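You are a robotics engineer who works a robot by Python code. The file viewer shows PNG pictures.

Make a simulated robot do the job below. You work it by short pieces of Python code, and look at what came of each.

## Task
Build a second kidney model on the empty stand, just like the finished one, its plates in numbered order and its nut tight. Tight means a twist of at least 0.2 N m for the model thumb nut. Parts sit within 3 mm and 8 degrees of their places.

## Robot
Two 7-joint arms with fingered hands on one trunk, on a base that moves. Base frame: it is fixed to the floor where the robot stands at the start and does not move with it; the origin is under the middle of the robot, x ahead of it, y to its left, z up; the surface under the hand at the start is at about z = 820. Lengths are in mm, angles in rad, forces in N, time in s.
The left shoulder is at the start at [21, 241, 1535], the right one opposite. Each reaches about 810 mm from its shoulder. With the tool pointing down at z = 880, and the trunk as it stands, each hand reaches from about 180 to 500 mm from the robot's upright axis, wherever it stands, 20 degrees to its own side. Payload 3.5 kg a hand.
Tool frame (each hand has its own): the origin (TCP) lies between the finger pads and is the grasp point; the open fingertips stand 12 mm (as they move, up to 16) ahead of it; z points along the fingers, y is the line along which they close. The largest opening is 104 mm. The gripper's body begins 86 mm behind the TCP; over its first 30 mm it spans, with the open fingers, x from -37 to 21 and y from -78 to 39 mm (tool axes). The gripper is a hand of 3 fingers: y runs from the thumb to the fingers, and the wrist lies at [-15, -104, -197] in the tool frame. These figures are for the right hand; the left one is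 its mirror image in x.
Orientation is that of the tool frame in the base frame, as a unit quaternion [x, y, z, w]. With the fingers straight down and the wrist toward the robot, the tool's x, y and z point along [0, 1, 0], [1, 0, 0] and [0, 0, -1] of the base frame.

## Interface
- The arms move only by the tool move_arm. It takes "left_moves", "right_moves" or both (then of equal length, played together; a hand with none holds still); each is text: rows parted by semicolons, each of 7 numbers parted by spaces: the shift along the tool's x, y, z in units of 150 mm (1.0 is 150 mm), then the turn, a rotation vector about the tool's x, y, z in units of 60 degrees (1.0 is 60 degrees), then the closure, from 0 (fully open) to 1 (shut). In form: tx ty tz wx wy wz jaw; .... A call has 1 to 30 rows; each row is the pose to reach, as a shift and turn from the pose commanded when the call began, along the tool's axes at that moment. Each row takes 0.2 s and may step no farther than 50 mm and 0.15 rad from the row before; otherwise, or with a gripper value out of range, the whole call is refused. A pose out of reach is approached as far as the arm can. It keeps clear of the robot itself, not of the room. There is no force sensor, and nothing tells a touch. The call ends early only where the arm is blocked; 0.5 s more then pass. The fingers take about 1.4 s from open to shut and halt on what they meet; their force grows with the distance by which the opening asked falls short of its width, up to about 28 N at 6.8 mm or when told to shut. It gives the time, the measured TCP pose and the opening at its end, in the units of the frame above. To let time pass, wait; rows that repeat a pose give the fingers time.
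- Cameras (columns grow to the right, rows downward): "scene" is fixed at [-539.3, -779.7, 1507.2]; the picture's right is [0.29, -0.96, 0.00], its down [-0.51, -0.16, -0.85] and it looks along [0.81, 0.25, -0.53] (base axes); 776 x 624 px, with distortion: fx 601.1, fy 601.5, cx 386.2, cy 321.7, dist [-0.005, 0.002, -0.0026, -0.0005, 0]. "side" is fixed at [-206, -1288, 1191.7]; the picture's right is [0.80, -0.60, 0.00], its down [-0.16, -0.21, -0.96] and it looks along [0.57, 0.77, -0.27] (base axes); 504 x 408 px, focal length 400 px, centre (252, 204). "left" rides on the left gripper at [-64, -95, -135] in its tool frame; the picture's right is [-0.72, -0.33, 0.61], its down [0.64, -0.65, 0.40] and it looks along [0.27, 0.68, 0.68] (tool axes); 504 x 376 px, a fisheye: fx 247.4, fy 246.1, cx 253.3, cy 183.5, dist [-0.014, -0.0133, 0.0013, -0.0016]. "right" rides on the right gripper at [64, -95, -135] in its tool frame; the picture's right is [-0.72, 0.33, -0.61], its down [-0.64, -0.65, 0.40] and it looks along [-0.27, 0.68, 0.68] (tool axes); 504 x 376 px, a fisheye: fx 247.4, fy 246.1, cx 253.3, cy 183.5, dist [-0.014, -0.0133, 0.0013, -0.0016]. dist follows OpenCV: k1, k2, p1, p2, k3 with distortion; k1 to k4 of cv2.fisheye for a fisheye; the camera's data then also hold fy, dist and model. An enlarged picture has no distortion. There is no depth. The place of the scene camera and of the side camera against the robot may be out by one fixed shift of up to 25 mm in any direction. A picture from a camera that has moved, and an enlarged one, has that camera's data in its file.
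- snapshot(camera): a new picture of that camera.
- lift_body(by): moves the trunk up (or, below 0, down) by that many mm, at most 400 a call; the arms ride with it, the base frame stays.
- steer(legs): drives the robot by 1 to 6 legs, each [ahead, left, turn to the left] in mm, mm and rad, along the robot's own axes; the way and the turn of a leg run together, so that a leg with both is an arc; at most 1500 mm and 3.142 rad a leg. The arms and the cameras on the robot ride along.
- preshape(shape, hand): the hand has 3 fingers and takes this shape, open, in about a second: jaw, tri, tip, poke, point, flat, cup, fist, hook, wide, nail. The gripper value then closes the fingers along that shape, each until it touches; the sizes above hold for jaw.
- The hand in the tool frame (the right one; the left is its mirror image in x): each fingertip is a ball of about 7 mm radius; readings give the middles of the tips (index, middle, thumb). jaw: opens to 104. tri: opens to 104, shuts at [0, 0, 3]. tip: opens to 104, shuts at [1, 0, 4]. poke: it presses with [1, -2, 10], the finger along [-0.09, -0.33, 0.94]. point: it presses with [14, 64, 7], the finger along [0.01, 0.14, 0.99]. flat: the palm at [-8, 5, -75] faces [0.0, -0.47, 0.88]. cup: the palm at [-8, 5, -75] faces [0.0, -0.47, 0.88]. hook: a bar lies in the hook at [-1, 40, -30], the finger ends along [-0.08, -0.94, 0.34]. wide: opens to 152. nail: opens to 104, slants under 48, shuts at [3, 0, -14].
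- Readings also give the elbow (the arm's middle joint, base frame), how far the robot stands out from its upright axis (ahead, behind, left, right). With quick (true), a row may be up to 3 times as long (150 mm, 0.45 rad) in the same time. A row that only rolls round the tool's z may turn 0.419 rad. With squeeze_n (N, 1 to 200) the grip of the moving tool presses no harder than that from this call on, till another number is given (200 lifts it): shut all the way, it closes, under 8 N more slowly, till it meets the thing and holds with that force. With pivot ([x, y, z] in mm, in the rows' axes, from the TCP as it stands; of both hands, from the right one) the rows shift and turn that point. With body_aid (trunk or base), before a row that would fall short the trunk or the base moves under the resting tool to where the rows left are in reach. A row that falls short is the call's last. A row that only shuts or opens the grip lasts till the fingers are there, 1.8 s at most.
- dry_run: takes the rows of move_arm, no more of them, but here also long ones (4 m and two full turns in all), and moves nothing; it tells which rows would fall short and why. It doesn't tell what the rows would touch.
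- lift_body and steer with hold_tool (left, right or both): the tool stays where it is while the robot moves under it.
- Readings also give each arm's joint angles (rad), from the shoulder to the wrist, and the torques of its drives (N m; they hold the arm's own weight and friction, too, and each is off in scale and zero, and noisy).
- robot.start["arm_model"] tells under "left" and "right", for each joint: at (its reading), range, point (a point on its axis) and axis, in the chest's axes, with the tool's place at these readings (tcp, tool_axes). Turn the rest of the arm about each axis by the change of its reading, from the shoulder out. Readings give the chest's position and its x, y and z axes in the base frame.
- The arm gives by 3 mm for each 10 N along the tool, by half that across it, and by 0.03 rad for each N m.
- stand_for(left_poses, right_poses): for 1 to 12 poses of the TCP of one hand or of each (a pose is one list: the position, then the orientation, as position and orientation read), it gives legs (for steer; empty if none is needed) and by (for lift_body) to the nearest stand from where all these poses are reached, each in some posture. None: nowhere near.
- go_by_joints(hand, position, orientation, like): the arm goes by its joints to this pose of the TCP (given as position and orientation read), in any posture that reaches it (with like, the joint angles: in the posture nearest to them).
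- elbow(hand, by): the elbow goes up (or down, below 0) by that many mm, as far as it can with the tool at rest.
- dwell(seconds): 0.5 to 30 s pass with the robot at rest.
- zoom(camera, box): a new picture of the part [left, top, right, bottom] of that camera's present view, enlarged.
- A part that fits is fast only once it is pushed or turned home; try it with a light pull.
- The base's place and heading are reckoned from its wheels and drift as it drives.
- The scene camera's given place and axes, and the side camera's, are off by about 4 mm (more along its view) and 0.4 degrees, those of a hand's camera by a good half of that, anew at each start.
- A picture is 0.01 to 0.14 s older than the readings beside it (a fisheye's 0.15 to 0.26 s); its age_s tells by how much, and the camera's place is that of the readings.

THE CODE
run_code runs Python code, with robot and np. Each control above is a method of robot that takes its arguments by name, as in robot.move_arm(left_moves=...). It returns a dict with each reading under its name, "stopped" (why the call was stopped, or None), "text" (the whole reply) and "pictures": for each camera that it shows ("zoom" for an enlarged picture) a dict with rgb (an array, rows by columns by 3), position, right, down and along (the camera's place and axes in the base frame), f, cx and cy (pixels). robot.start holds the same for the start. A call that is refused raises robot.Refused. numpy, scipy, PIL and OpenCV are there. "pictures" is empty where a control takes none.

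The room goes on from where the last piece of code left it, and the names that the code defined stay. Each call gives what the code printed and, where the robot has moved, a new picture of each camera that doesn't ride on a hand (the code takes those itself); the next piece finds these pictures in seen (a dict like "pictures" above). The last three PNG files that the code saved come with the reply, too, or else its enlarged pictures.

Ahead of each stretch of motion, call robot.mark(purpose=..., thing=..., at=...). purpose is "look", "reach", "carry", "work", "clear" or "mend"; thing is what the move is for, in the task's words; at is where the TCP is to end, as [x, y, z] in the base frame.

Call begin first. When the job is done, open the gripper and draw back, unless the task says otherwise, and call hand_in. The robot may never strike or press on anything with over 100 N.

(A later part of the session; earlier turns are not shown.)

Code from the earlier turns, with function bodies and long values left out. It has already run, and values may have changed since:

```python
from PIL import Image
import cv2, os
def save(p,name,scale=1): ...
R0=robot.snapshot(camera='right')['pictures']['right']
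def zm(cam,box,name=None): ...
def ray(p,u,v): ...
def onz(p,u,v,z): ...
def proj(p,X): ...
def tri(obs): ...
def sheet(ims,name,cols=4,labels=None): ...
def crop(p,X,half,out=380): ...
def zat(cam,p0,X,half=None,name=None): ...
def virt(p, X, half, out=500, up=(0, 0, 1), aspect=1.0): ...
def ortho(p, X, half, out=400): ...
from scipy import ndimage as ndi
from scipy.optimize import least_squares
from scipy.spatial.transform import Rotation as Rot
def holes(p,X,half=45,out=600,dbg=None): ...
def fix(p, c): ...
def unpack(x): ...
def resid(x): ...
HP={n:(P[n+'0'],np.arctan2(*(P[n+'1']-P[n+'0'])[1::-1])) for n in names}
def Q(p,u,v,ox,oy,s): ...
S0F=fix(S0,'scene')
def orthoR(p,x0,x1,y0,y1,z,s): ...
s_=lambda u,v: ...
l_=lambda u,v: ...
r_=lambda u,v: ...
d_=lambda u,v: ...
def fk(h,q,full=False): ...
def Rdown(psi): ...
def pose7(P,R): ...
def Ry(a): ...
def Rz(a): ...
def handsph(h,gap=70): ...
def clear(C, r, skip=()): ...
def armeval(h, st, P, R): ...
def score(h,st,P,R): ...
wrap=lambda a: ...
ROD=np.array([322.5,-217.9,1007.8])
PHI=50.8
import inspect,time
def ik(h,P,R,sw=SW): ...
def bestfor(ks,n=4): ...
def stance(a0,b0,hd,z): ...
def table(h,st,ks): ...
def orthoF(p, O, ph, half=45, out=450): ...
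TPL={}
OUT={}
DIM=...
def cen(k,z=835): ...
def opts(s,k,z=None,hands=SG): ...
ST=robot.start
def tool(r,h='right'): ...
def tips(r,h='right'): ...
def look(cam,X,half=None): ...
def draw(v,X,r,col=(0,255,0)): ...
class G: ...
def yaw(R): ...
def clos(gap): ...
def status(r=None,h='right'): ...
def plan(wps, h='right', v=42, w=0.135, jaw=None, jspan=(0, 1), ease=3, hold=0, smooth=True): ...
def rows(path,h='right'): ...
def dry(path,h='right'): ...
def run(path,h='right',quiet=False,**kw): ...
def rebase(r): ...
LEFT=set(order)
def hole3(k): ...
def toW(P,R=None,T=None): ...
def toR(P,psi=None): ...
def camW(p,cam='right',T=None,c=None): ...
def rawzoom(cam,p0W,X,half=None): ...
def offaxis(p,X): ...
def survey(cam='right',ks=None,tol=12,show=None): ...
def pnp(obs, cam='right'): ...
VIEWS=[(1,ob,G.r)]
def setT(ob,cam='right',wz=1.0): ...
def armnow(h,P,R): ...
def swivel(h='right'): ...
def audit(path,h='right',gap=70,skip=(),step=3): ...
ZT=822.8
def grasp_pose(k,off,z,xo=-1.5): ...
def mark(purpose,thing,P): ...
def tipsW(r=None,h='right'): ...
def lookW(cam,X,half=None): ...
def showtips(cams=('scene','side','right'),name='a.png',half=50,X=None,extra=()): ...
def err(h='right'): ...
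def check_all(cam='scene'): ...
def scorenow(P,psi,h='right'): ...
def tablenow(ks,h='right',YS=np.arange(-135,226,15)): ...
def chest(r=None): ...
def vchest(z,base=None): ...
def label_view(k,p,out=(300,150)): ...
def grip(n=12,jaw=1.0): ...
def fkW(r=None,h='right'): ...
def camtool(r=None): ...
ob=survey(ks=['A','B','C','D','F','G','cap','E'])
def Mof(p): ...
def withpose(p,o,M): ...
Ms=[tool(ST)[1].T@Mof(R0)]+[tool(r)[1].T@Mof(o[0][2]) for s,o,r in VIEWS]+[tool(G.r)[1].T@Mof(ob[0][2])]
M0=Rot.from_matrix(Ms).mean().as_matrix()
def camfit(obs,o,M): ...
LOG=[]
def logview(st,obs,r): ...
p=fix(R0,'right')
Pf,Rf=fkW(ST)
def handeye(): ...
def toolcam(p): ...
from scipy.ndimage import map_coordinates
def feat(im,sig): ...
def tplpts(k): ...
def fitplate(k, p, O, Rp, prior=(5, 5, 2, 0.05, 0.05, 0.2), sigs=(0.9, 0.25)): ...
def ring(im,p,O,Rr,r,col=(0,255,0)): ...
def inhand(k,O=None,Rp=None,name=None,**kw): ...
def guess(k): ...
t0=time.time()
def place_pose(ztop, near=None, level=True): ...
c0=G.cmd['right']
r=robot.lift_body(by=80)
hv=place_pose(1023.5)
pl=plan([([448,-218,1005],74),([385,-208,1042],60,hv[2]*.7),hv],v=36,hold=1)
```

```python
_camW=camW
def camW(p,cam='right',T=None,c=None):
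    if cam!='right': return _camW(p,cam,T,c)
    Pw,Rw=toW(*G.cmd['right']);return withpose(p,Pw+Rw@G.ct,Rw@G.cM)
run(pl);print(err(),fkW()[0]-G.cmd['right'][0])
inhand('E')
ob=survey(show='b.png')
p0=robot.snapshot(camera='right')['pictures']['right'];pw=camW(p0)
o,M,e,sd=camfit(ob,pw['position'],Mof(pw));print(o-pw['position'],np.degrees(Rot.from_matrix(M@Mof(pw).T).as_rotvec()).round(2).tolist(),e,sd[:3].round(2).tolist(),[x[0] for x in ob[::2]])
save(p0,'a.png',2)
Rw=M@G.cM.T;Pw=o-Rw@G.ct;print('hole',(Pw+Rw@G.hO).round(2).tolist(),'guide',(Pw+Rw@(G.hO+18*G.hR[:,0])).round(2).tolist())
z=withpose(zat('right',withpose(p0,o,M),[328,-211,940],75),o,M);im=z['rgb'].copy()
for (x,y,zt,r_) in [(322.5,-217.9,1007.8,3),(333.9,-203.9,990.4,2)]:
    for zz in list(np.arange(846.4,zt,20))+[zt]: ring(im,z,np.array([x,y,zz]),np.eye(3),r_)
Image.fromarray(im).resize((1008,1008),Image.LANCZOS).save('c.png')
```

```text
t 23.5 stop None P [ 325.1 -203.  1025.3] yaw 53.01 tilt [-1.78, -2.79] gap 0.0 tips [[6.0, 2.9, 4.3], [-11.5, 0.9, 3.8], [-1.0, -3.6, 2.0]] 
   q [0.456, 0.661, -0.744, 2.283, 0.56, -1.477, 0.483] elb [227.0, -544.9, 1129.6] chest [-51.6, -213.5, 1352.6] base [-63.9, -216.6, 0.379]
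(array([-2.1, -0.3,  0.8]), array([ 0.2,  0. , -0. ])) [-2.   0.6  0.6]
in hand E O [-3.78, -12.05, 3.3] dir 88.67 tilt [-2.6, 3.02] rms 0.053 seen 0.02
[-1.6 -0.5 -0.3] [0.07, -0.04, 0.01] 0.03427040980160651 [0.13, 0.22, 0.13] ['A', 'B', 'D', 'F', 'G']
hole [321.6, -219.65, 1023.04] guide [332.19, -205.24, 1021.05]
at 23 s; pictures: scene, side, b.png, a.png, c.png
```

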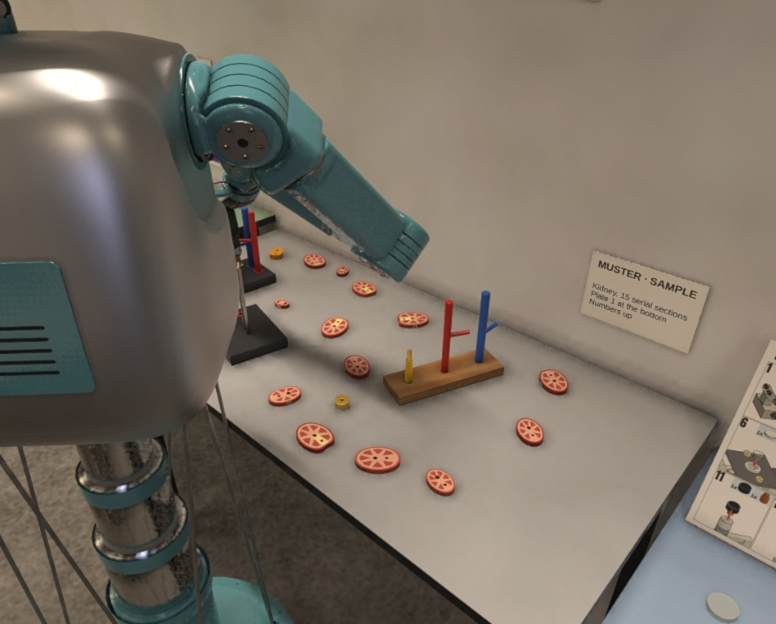

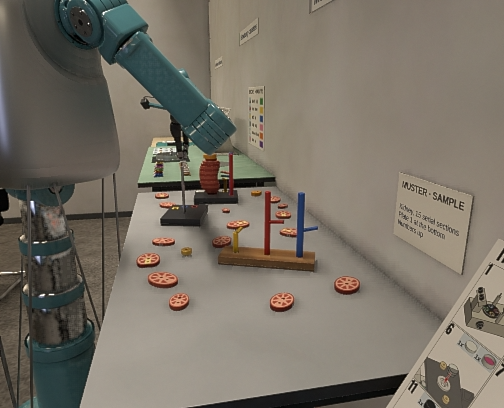

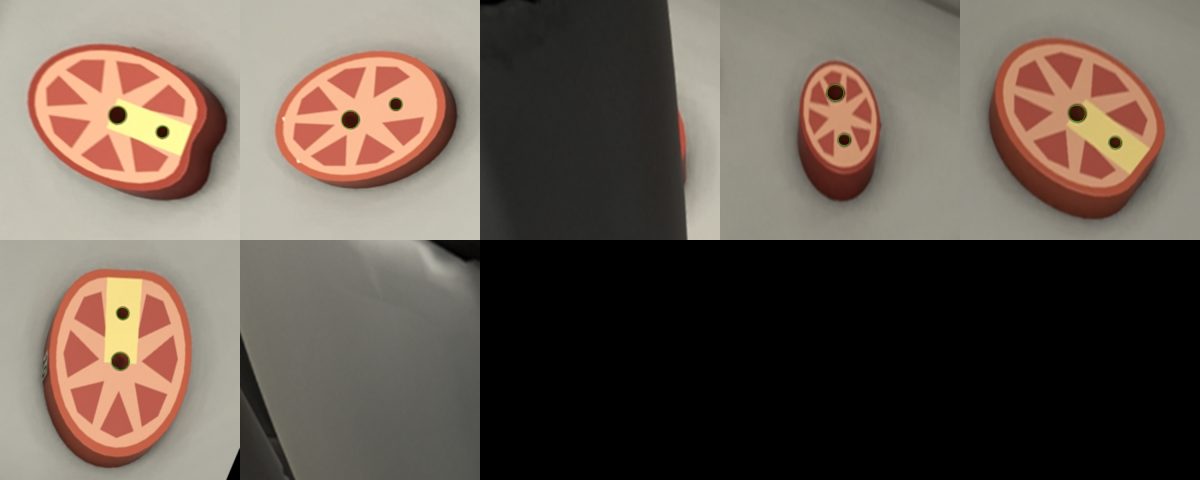

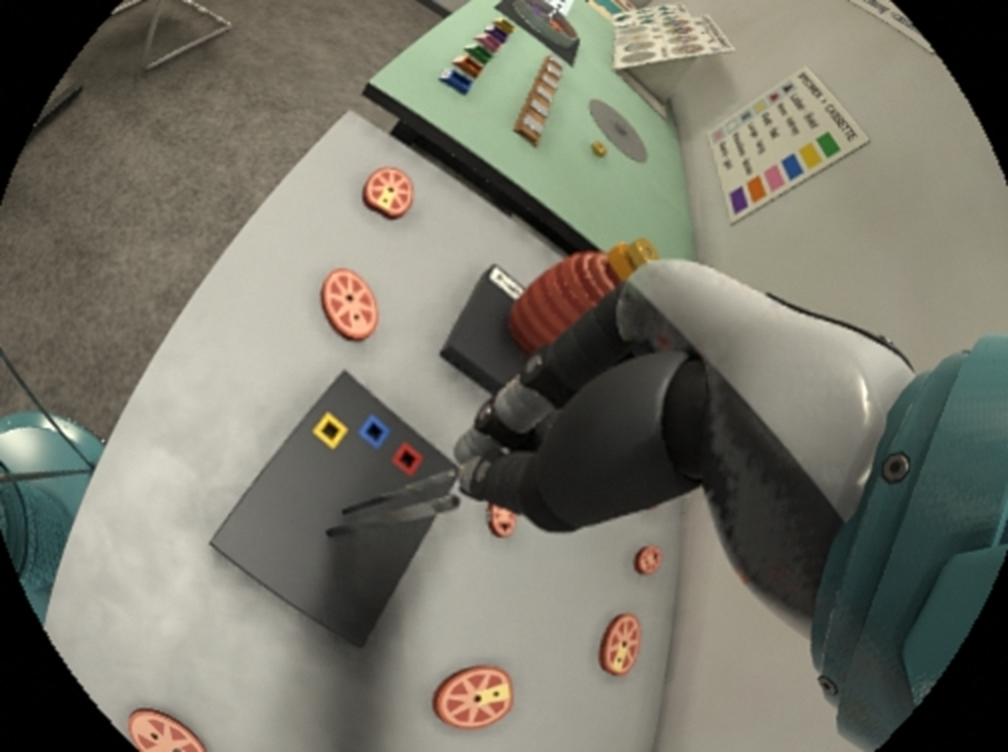

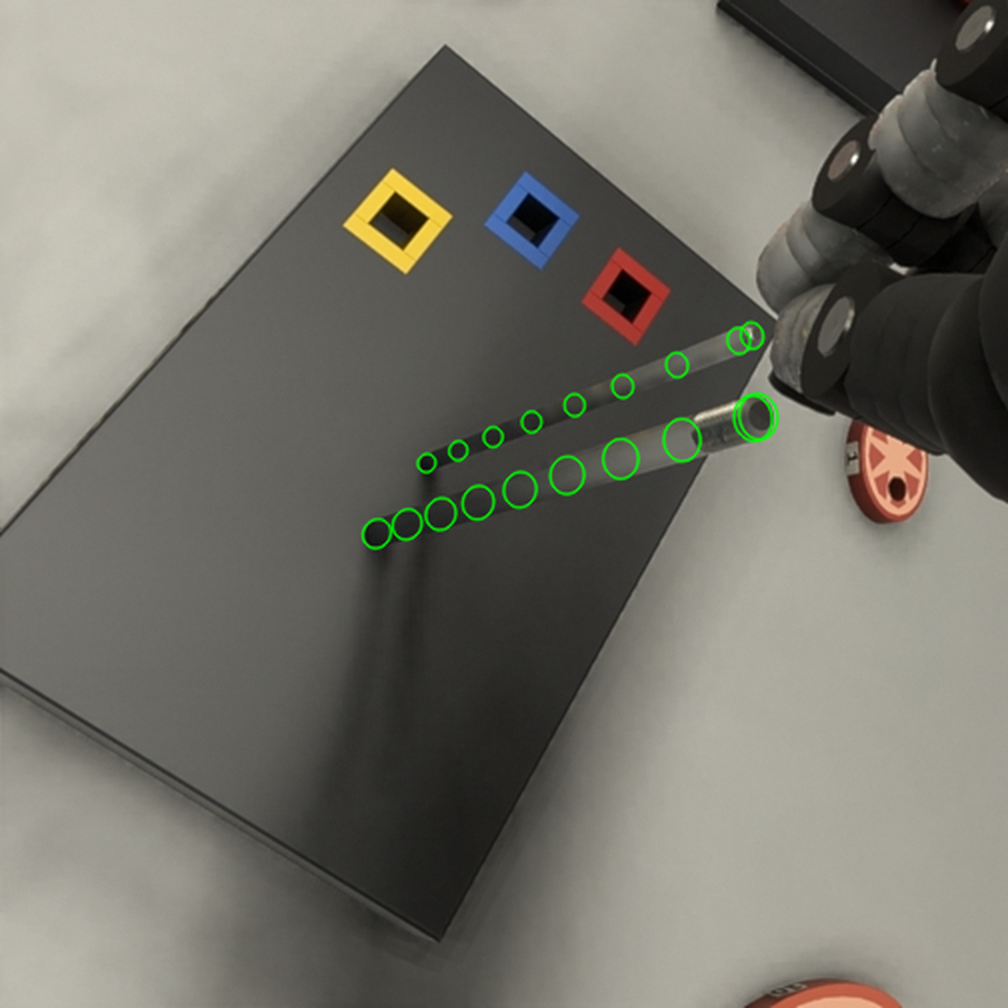

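```python
X=onz(S0F,282,302,831.7);print(X)
ims=[]
for cam in ['scene','side','left','right']:
    p=lookW(cam,X)
    if p is None: continue
    ims.append(virt(p,X,30,out=500)['rgb'])
    res,vis=holes(p,X);print(cam,res)
    if cam=='scene': rE=res
sheet(ims,'a.png',2)
d=rE[1][1]-rE[0][1];HP['E']=(rE[0][1],np.arctan2(d[1],d[0]));print(HP['E'][0],np.degrees(HP['E'][1]));LEFT.add('E')
logview(1,ob,G.r) if False else None
tablenow(['E'])
```

```text
[ 481.1 -214.2  831.7]
scene [(6.398268083012567, array([ 478.6, -222.8,  831.7])), (4.344992445282342, array([ 480.7, -204.8,  831.7]))]
side [(5.799363980142936, array([ 478.4, -223.2,  831.7])), (3.351115155372034, array([ 480.6, -204.9,  831.7]))]
left [(5.998478935048093, array([ 478.3, -225.5,  831.7])), (3.7274960136695605, array([ 480.5, -207.4,  831.7]))]
right [(6.848108901839827, array([ 480.1, -222.9,  831.7])), (4.6476347615138645, array([ 468.2, -205.6,  831.7]))]
[ 478.6 -222.8  831.7] 83.06477494250292
      -135-120-105 -90 -75 -60 -45 -30 -15   0  15  30  45  60  75  90 105 120 135 150 165 180 195 210 225
rod     41  34  21   7   .   .  10  23  29  21  16  14  16  21  29  39  50  61  72  80  71  62  54  48  41
E        .   .   .   .   .   .  18  20   7   6  16   2  17  41  41  20   .   .   .   .   .   .   .   .   .
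at 23 s; pictures: a.png
```

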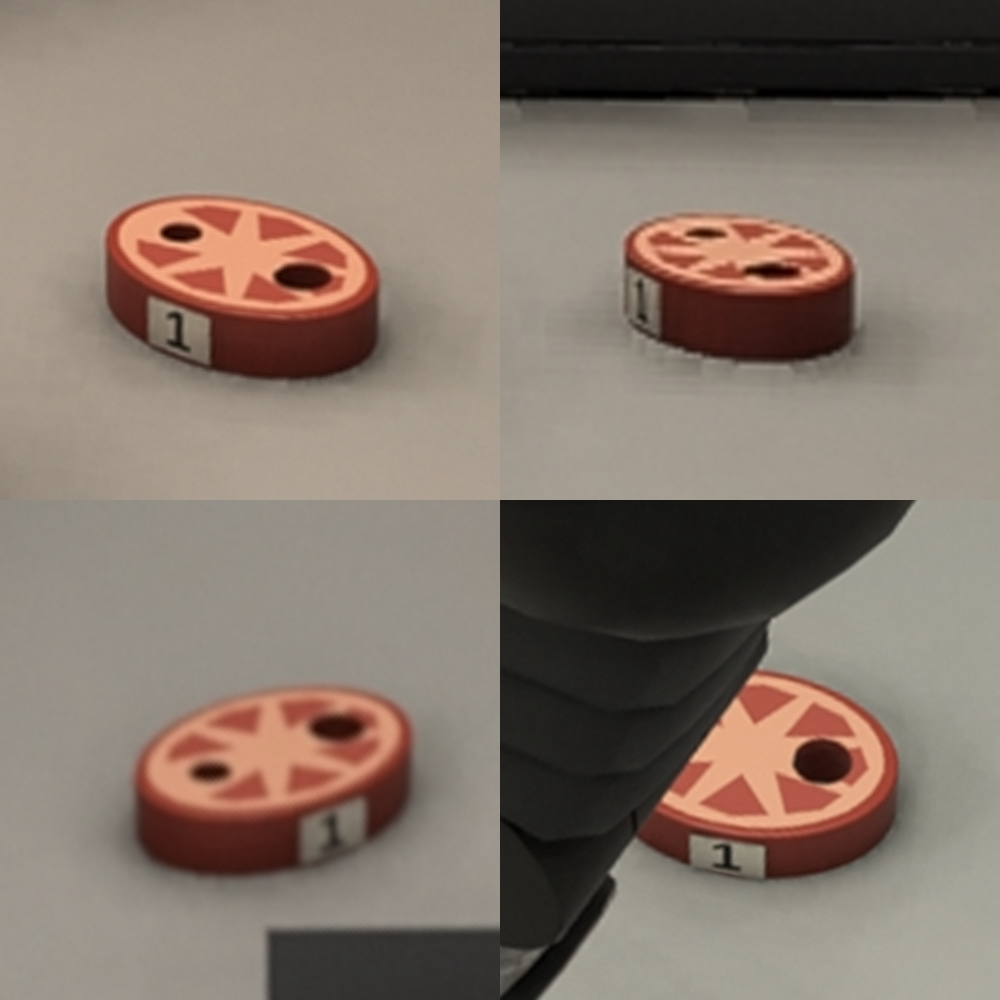

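```python
P,psi=grasp_pose('E',-76,ZT+30,xo=-2)
pl=plan([([400,-207,1030],38),(P+[-2,0,110],psi+6),(P+[0,0,40],psi),(P,psi)],jaw=clos(42),jspan=(0,.6),hold=1);audit(pl,gap=42,step=1);print(dry(pl))
```

```text
swivel now 50.0
0 [ 340. -204. 1027.] psi 50 hand 13 d 301 | limits ok (-20.0, 125.0) clear ok (-20.0, 125.0)
1 [ 365. -206. 1029.] psi 45 hand 22 d 312 | limits ok (-20.0, 125.0) clear ok (-20.0, 125.0)
2 [ 398. -207. 1030.] psi 38 hand 47 d 330 | limits ok (-20.0, 130.0) clear ok (-20.0, 130.0)
3 [ 427. -207. 1023.] psi 30 hand 68 d 354 | limits ok (-20.0, 130.0) clear ok (-20.0, 130.0)
4 [ 454. -206. 1003.] psi 23 hand 86 d 381 | limits ok (-20.0, 130.0) clear ok (-20.0, 130.0)
5 [ 474. -205.  974.] psi 15 hand 90 d 411 | limits ok (-20.0, 130.0) clear ok (-20.0, 130.0)
6 [ 478. -205.  933.] psi 10 hand 66 d 435 | limits ok (-25.0, 135.0) clear ok (-25.0, 135.0)
7 [ 479. -205.  892.] psi 7 hand 42 d 458 | limits ok (-25.0, 135.0) clear ok (-25.0, 135.0)
8 [ 479. -205.  865.] psi 7 hand 27 d 474 | limits ok (-25.0, 135.0) clear ok (-25.0, 135.0)
9 [ 479. -205.  852.] psi 7 hand 22 d 482 | limits ok (-25.0, 135.0) clear ok (-20.0, 135.0)
10 [ 479. -205.  852.] psi 7 hand 22 d 482 | limits ok (-25.0, 135.0) clear ok (-20.0, 135.0)
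every row is in reach
right fingertips at the last pose, as now bent (base frame): [[480.0, -199.0, 847.0], [481.0, -216.0, 848.0], [474.0, -207.0, 849.0]]
at 23 s; pictures: scene, side
```

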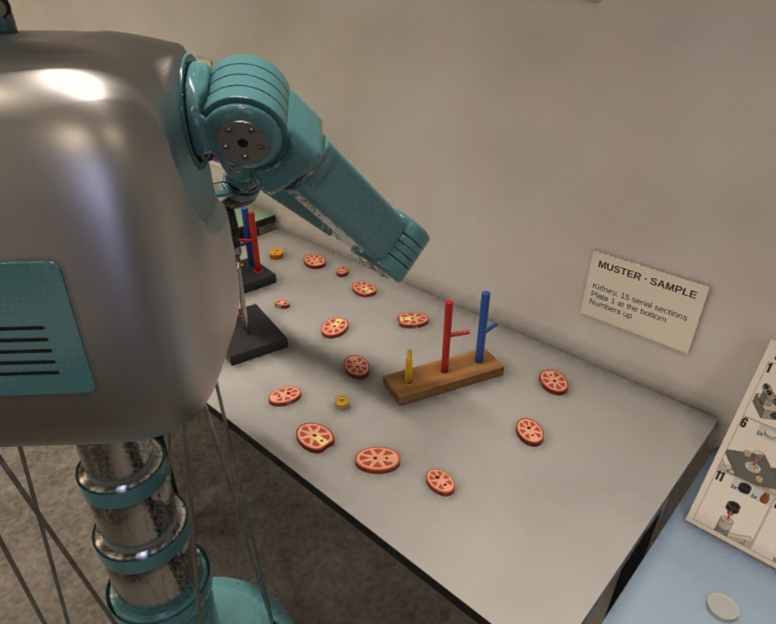

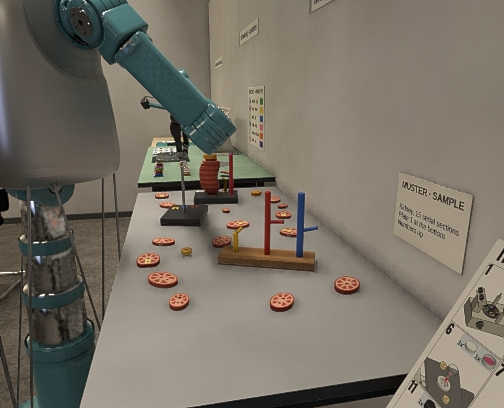

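```python
p0=robot.snapshot(camera='right')['pictures']['right'];pw=camW(p0)
obs=[x for x in ob];o,M,e,sd=camfit(obs,pw['position'],Mof(pw));pw=withpose(p0,o,M)
Pf,Rf=fkW();LOG.append((1,(tool(G.r)[0]+2*Pf)/3,Rot.from_matrix([tool(G.r)[1],Rf]).mean().as_matrix(),o,M));handeye()
ZB=846.4
def standpt(a,b,z=ZB): return np.r_[G.rod[:2],z]+Rz(np.radians(G.phi))@np.array([a,b,0.])
zs=withpose(zat('right',pw,standpt(75,0),45),o,M);zt=withpose(zat('right',pw,[328,-211,998],30),o,M)
im=orthoF(zs,standpt(70,0),np.radians(PHI),60,900);Image.fromarray(im).save('a.png')
def sockets(p,dbg=None):
    im=orthoF(p,standpt(70,0),np.radians(G.phi),60,600).astype(np.float32);R,Gc,B=[cv2.GaussianBlur(im[...,i],(0,0),1) for i in range(3)]
    out={}
    for n,v in {'red':R-np.maximum(Gc,B),'blue':B-R,'yel':np.minimum(R,Gc)-B}.items():
        th=0.5*np.percentile(v,99.4)
        if th<15: continue
        m=ndi.binary_fill_holes(v>th);l,nn=ndi.label(m)
        for i in range(1,nn+1):
            yy,xx=np.nonzero(l==i)
            if 200<len(xx)*.04<420 and abs(np.ptp(xx)-np.ptp(yy))<8 and len(xx)>0.88*np.ptp(xx)*np.ptp(yy):
                out[n]=(70+(xx.mean()-300)*.2,-(yy.mean()-300)*.2,np.sqrt(len(xx))*.2)
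    return out
print(sockets(zs))
im=zt['rgb'].copy()
ring(im,zt,np.array([322.5,-217.9,1007.8]),np.eye(3),2);ring(im,zt,np.array([333.9,-203.9,990.4]),np.eye(3),1)
Image.fromarray(im).resize((1008,1008),Image.LANCZOS).save('b.png');STANDV=(zs,zt)
P,psi=grasp_pose('E',-76,ZT+30,xo=-2)
pl=plan([([400,-207,1030],38),(P+[-2,0,110],psi+6),(P+[0,0,40],psi),(P,psi)],jaw=clos(42),jspan=(0,.6),hold=1)
mark('mend','plate 1',P-[0,0,20]);run(pl);print(err(),swivel())
guess('E');print('expected',G.hO);inhand('E',name='c.png')
```

```text
cam in tool [  64.3  -93.6 -137. ] [-0.1, -0.05, 0.03] T [-0.8 -5.1  1.3] -0.69 rms [0.23, 0.26, 0.56, 0.06, 0.04, 0.05] last [-0.29, 0.27, 0.66, 0.08, 0.02, -0.0]
{'red': (81.22825763642604, -18.130717309232352, 18.698663053812165), 'blue': (81.18494279176201, 13.910617848970254, 18.697593428032388), 'yel': (59.10628117913832, 39.89986394557823, 18.782971010998235)}
t 25.9 stop None P [ 477.4 -204.9  850.7] yaw 7.70 tilt [-0.11, 0.4] gap 39.9 tips [[6.0, 27.6, 4.2], [-10.5, 27.2, 3.8], [-0.4, -29.2, 3.1]] 
   q [0.442, 0.33, -0.726, 1.382, -0.017, -1.091, 0.986] elb [210.3, -453.0, 1094.2] chest [-50.6, -212.9, 1353.1] base [-63.9, -216.6, 0.379]
(array([-1.7,  0.2, -0.8]), array([ 0.4,  0.1, -0.1])) 40.0
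expected [-10.7  -2.2  21.1]
in hand E O [-11.08, -1.31, 24.0] dir 14.02 tilt [0.28, 0.1] rms 0.014 seen 0.90
at 26 s; pictures: scene, side, a.png, b.png, c.png
```

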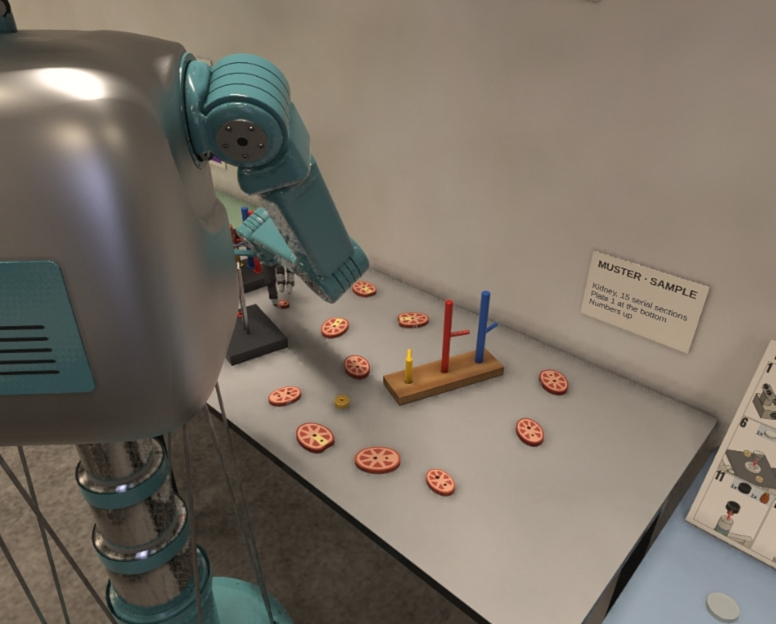

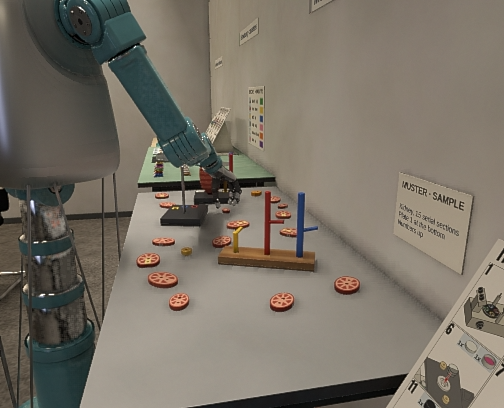

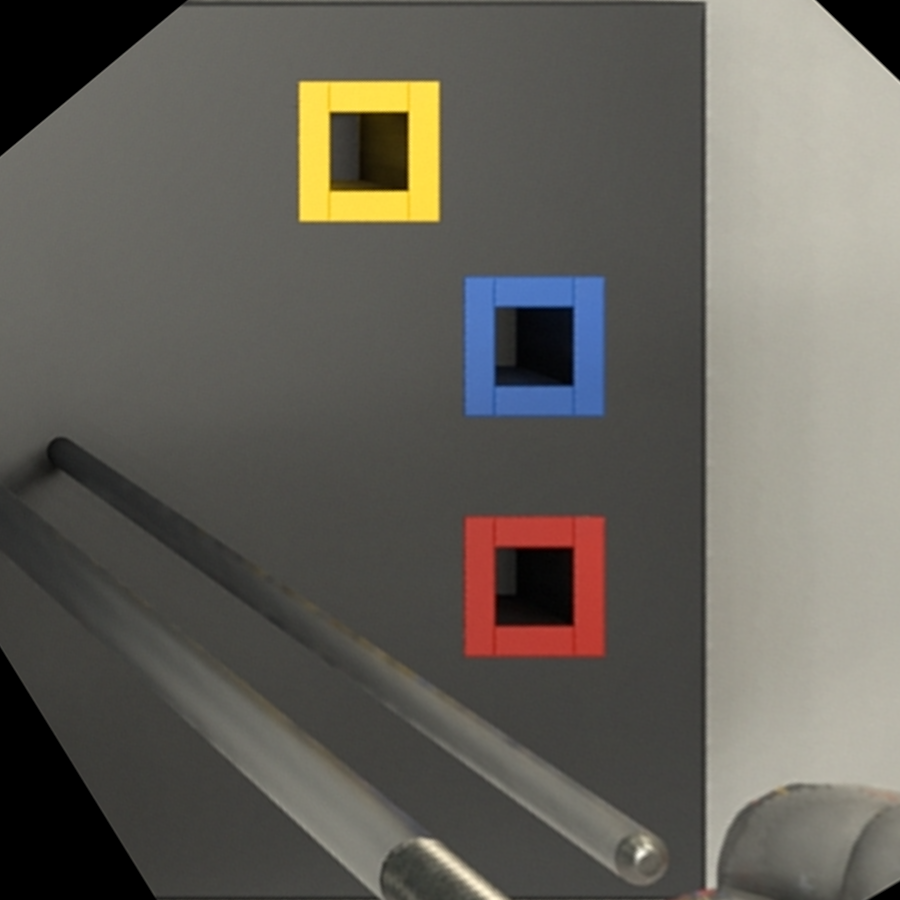

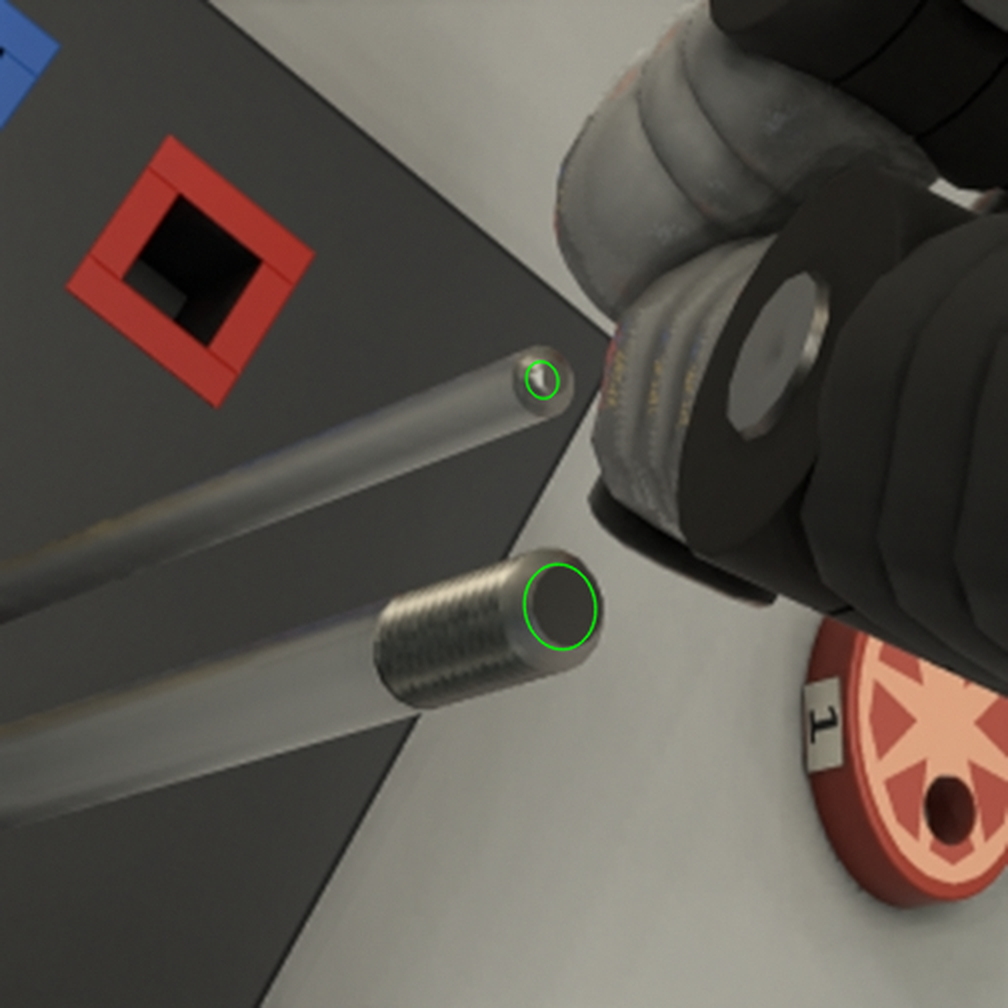

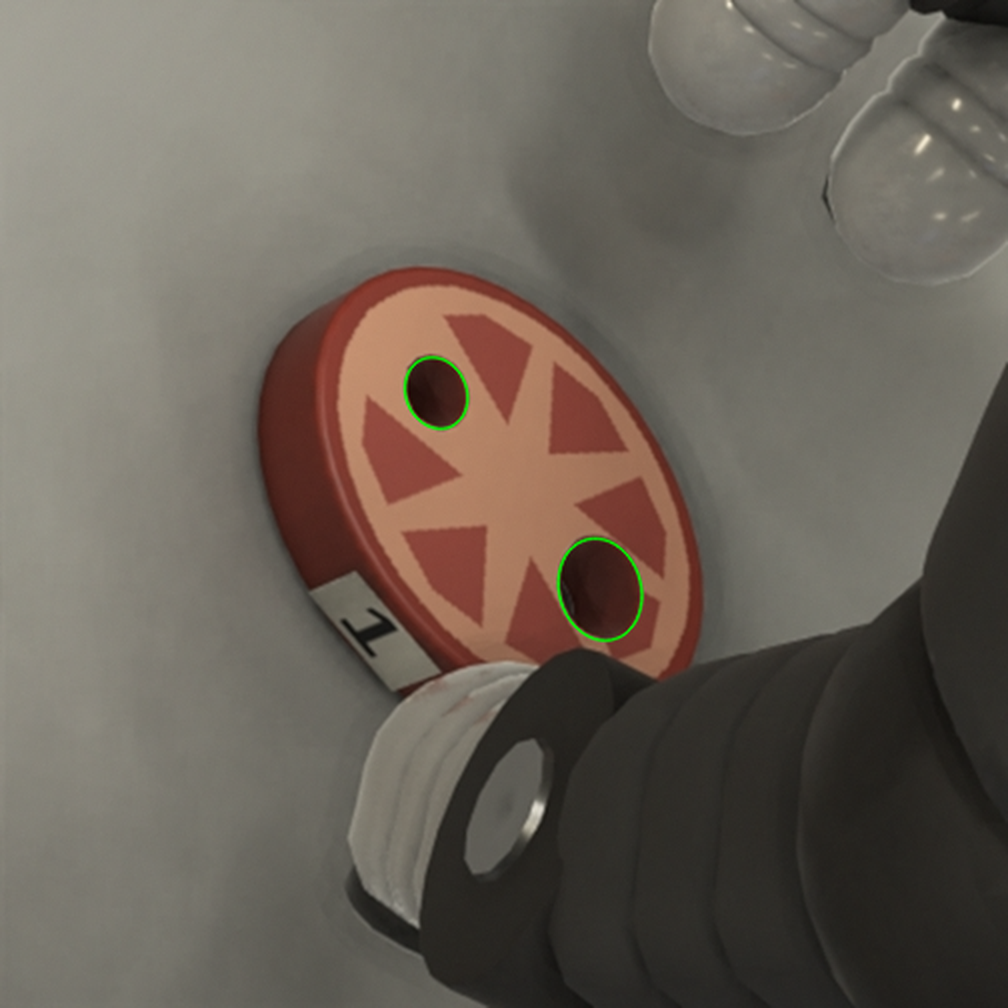

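```python
SOCK={'red':(81.1,-18.05),'blue':(81.1,13.95),'yel':(59.05,39.95)}
P,psi=grasp_pose('E',-76,832.0,xo=-2)
run(plan([(P+[0.8,0,0],psi)],v=8,ease=2,hold=2));print(err(),fkW()[0]-G.cmd['right'][0])
guess('E');print('expected',G.hO);inhand('E',name='c.png');print(G.r['right_joint torques'])
showtips(half=35,cams=('scene','side'))
```

```text
t 27.5 stop None P [ 478.5 -204.3  832.2] yaw 7.70 tilt [0.14, 0.33] gap 41.9 tips [[6.0, 27.6, 4.2], [-10.5, 27.2, 3.8], [-0.4, -29.2, 3.1]] 
   q [0.442, 0.309, -0.73, 1.302, -0.04, -1.025, 0.998] elb [209.7, -449.0, 1091.9] chest [-51.1, -213.1, 1353.1] base [-63.9, -216.6, 0.379]
(array([-1.4,  0.8,  1.5]), array([ 0.3, -0.1, -0.1])) [1.1 0.5 1.5]
expected [-10.6  -3.    0.3]
in hand E O [-11.02, -2.35, 1.8] dir 14.09 tilt [0.43, 0.24] rms 0.015 seen 0.96
[8.11, 0.47, 2.32, 3.08, -0.04, 0.4, -0.07]
at 28 s; pictures: scene, side, c.png, a.png
```

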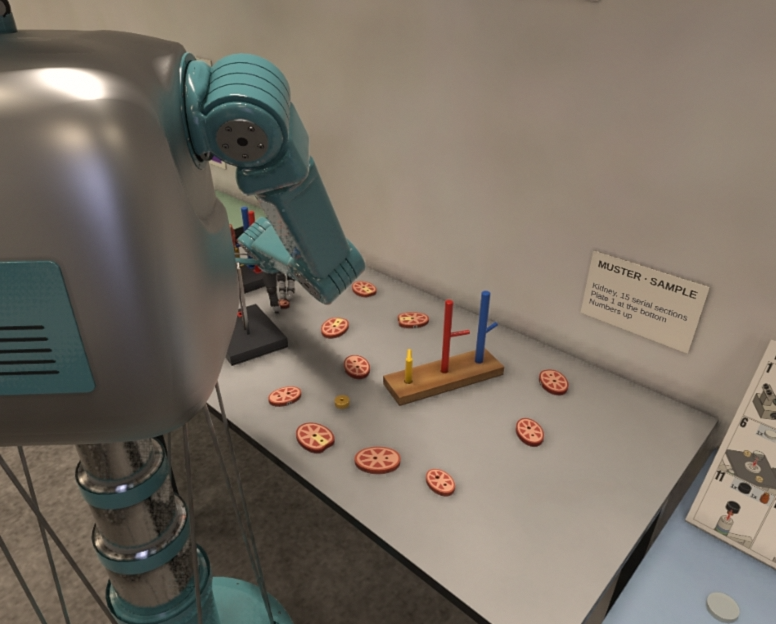

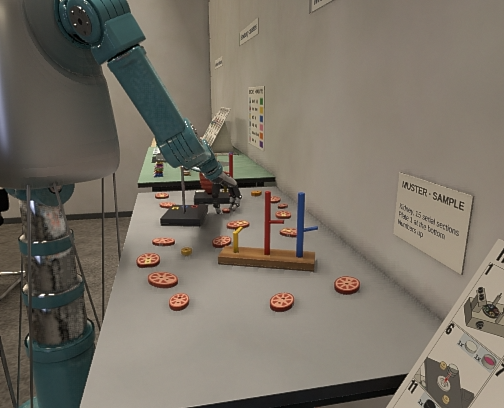

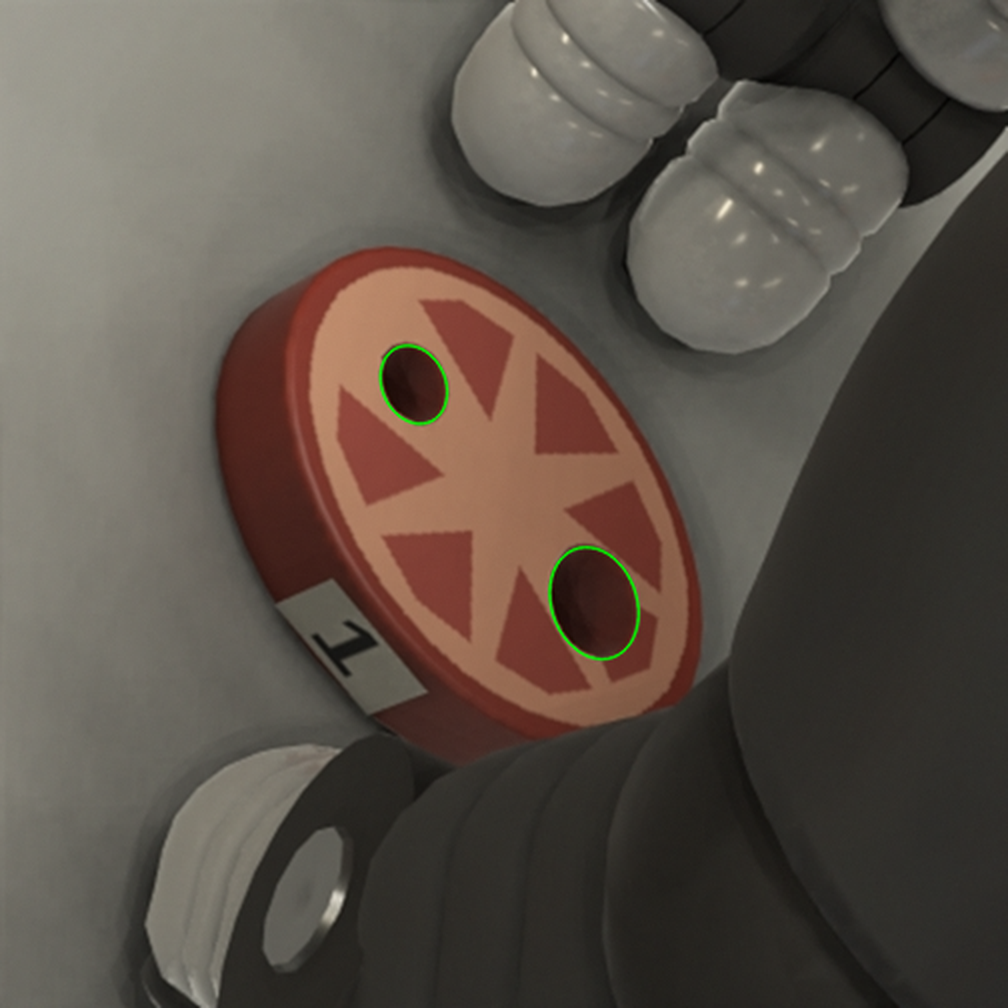

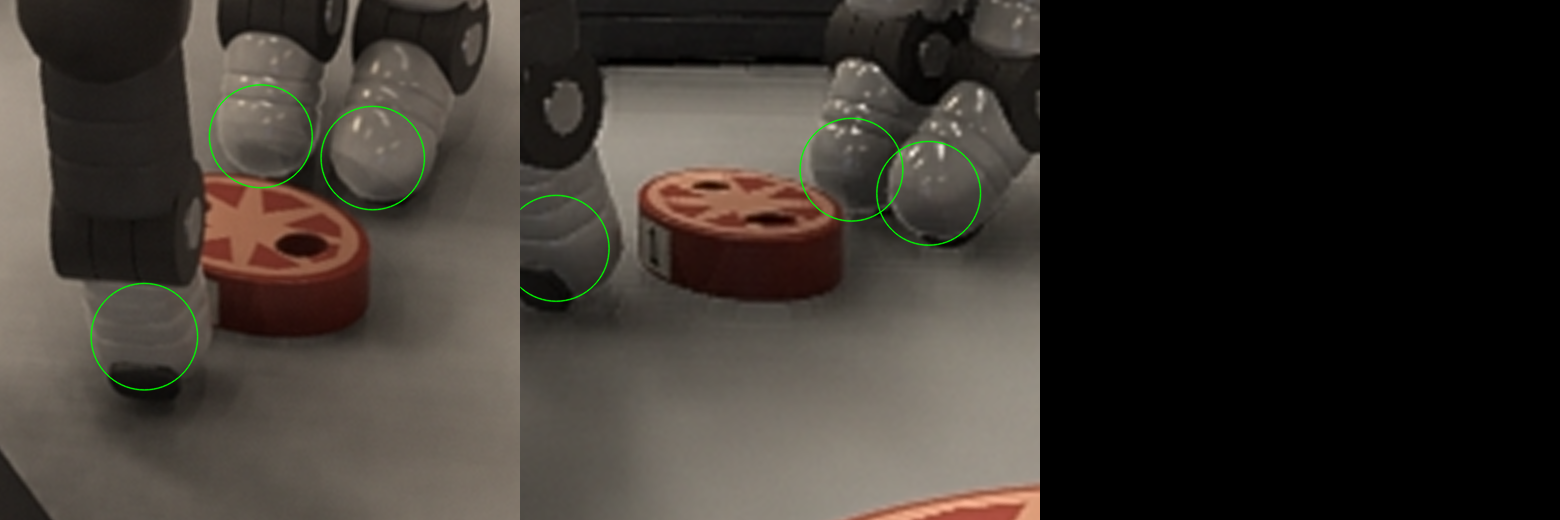

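```python
grip(5);inhand('E');i1=G.him
P0,R0_=G.cmd['right']
run(plan([(P0+[0,0,14],G.psi['right'])],v=8,ease=2,hold=2));inhand('E');i2=G.him
sheet([i1,i2],'b.png',2)
showtips(half=35,cams=('scene','side'))
```

```text
t 28.2 stop None P [ 480.5 -205.1  831.7] yaw 7.70 tilt [-0.11, 0.4] gap 28.6 tips [[6.2, 19.9, 4.1], [-10.4, 20.0, 4.0], [0.6, -23.4, 3.2]] 
   q [0.442, 0.307, -0.73, 1.3, -0.038, -1.025, 0.997] elb [209.7, -449.0, 1091.9] chest [-52.8, -213.6, 1352.9] base [-63.9, -216.6, 0.379]
in hand E O [-11.54, -2.73, 1.9] dir 14.11 tilt [0.47, 0.2] rms 0.015 seen 0.90
t 29.5 stop None P [ 479.1 -205.3  845.3] yaw 7.70 tilt [-0.17, 0.15] gap 17.3 tips [[5.6, 13.9, 4.4], [-10.3, 15.7, 4.2], [-1.0, -21.6, 2.9]] 
   q [0.44, 0.321, -0.723, 1.354, -0.026, -1.07, 0.984] elb [208.2, -451.4, 1090.6] chest [-52.4, -213.6, 1352.9] base [-63.9, -216.6, 0.379]
in hand E O [-12.95, -4.2, 1.45] dir 9.66 tilt [1.29, -0.08] rms 0.015 seen 0.66
at 30 s; pictures: scene, side, b.png, a.png
```

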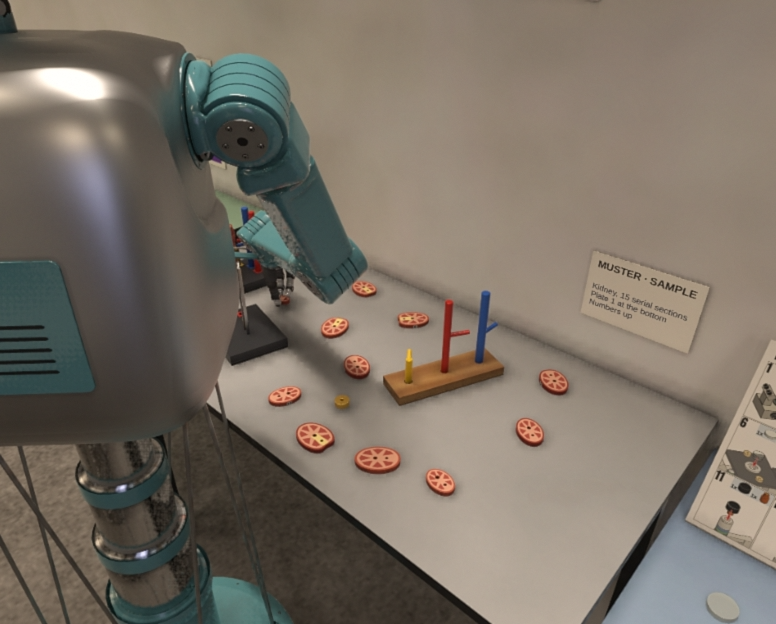

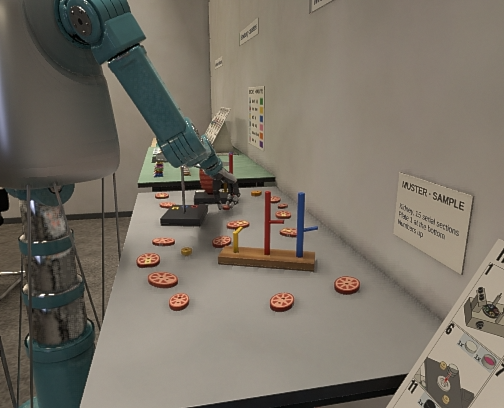

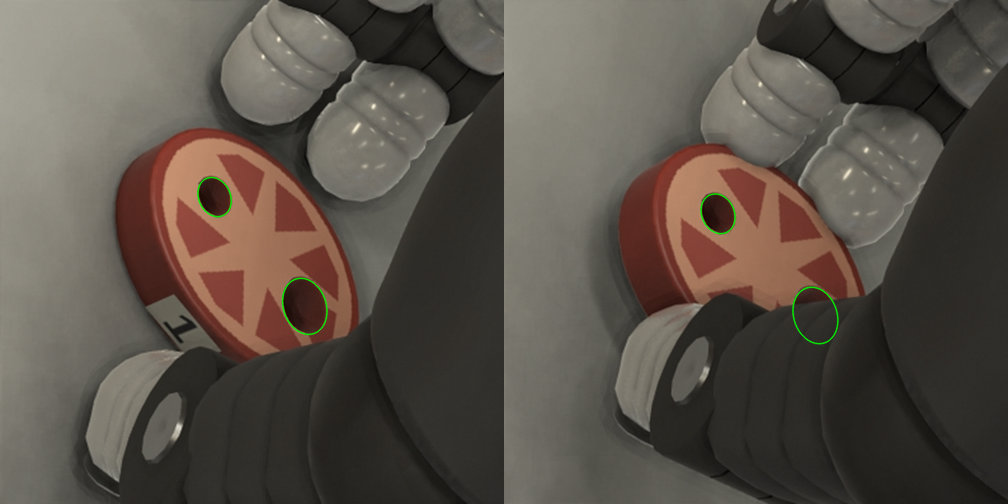

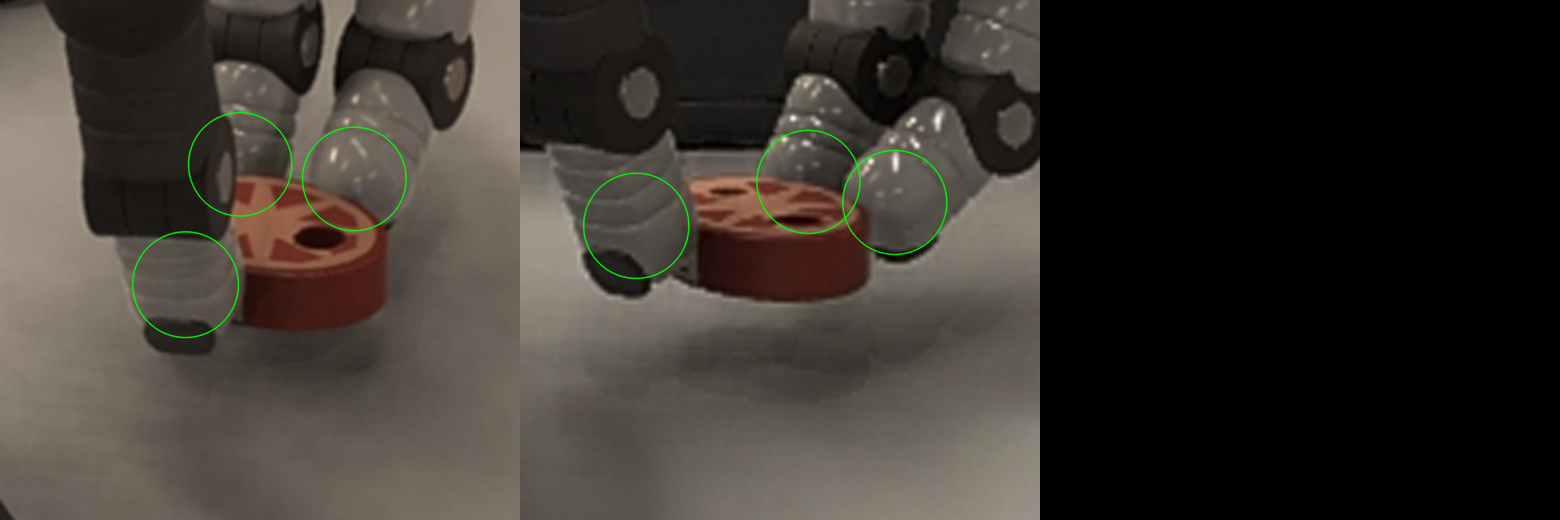

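```python
inhand('E')
r=robot.dwell(seconds=1.5);G.r=r;status(r);inhand('E',name='a.png')
```

```text
in hand E O [-12.95, -4.21, 1.42] dir 9.68 tilt [1.35, -0.07] rms 0.015 seen 0.66
t 31.0 stop None P [ 479.1 -205.2  845.2] yaw 7.70 tilt [-0.01, 0.16] gap 16.9 tips [[5.6, 13.9, 4.4], [-10.3, 15.7, 4.2], [-0.2, -21.5, 3.8]] 
   q [0.44, 0.321, -0.723, 1.354, -0.026, -1.068, 0.984] elb [208.2, -451.4, 1090.6] chest [-52.3, -213.5, 1352.9] base [-63.9, -216.6, 0.379]
in hand E O [-13.02, -4.37, 1.57] dir 9.51 tilt [1.6, -0.96] rms 0.015 seen 0.65
at 31 s; pictures: scene, side, a.png
```

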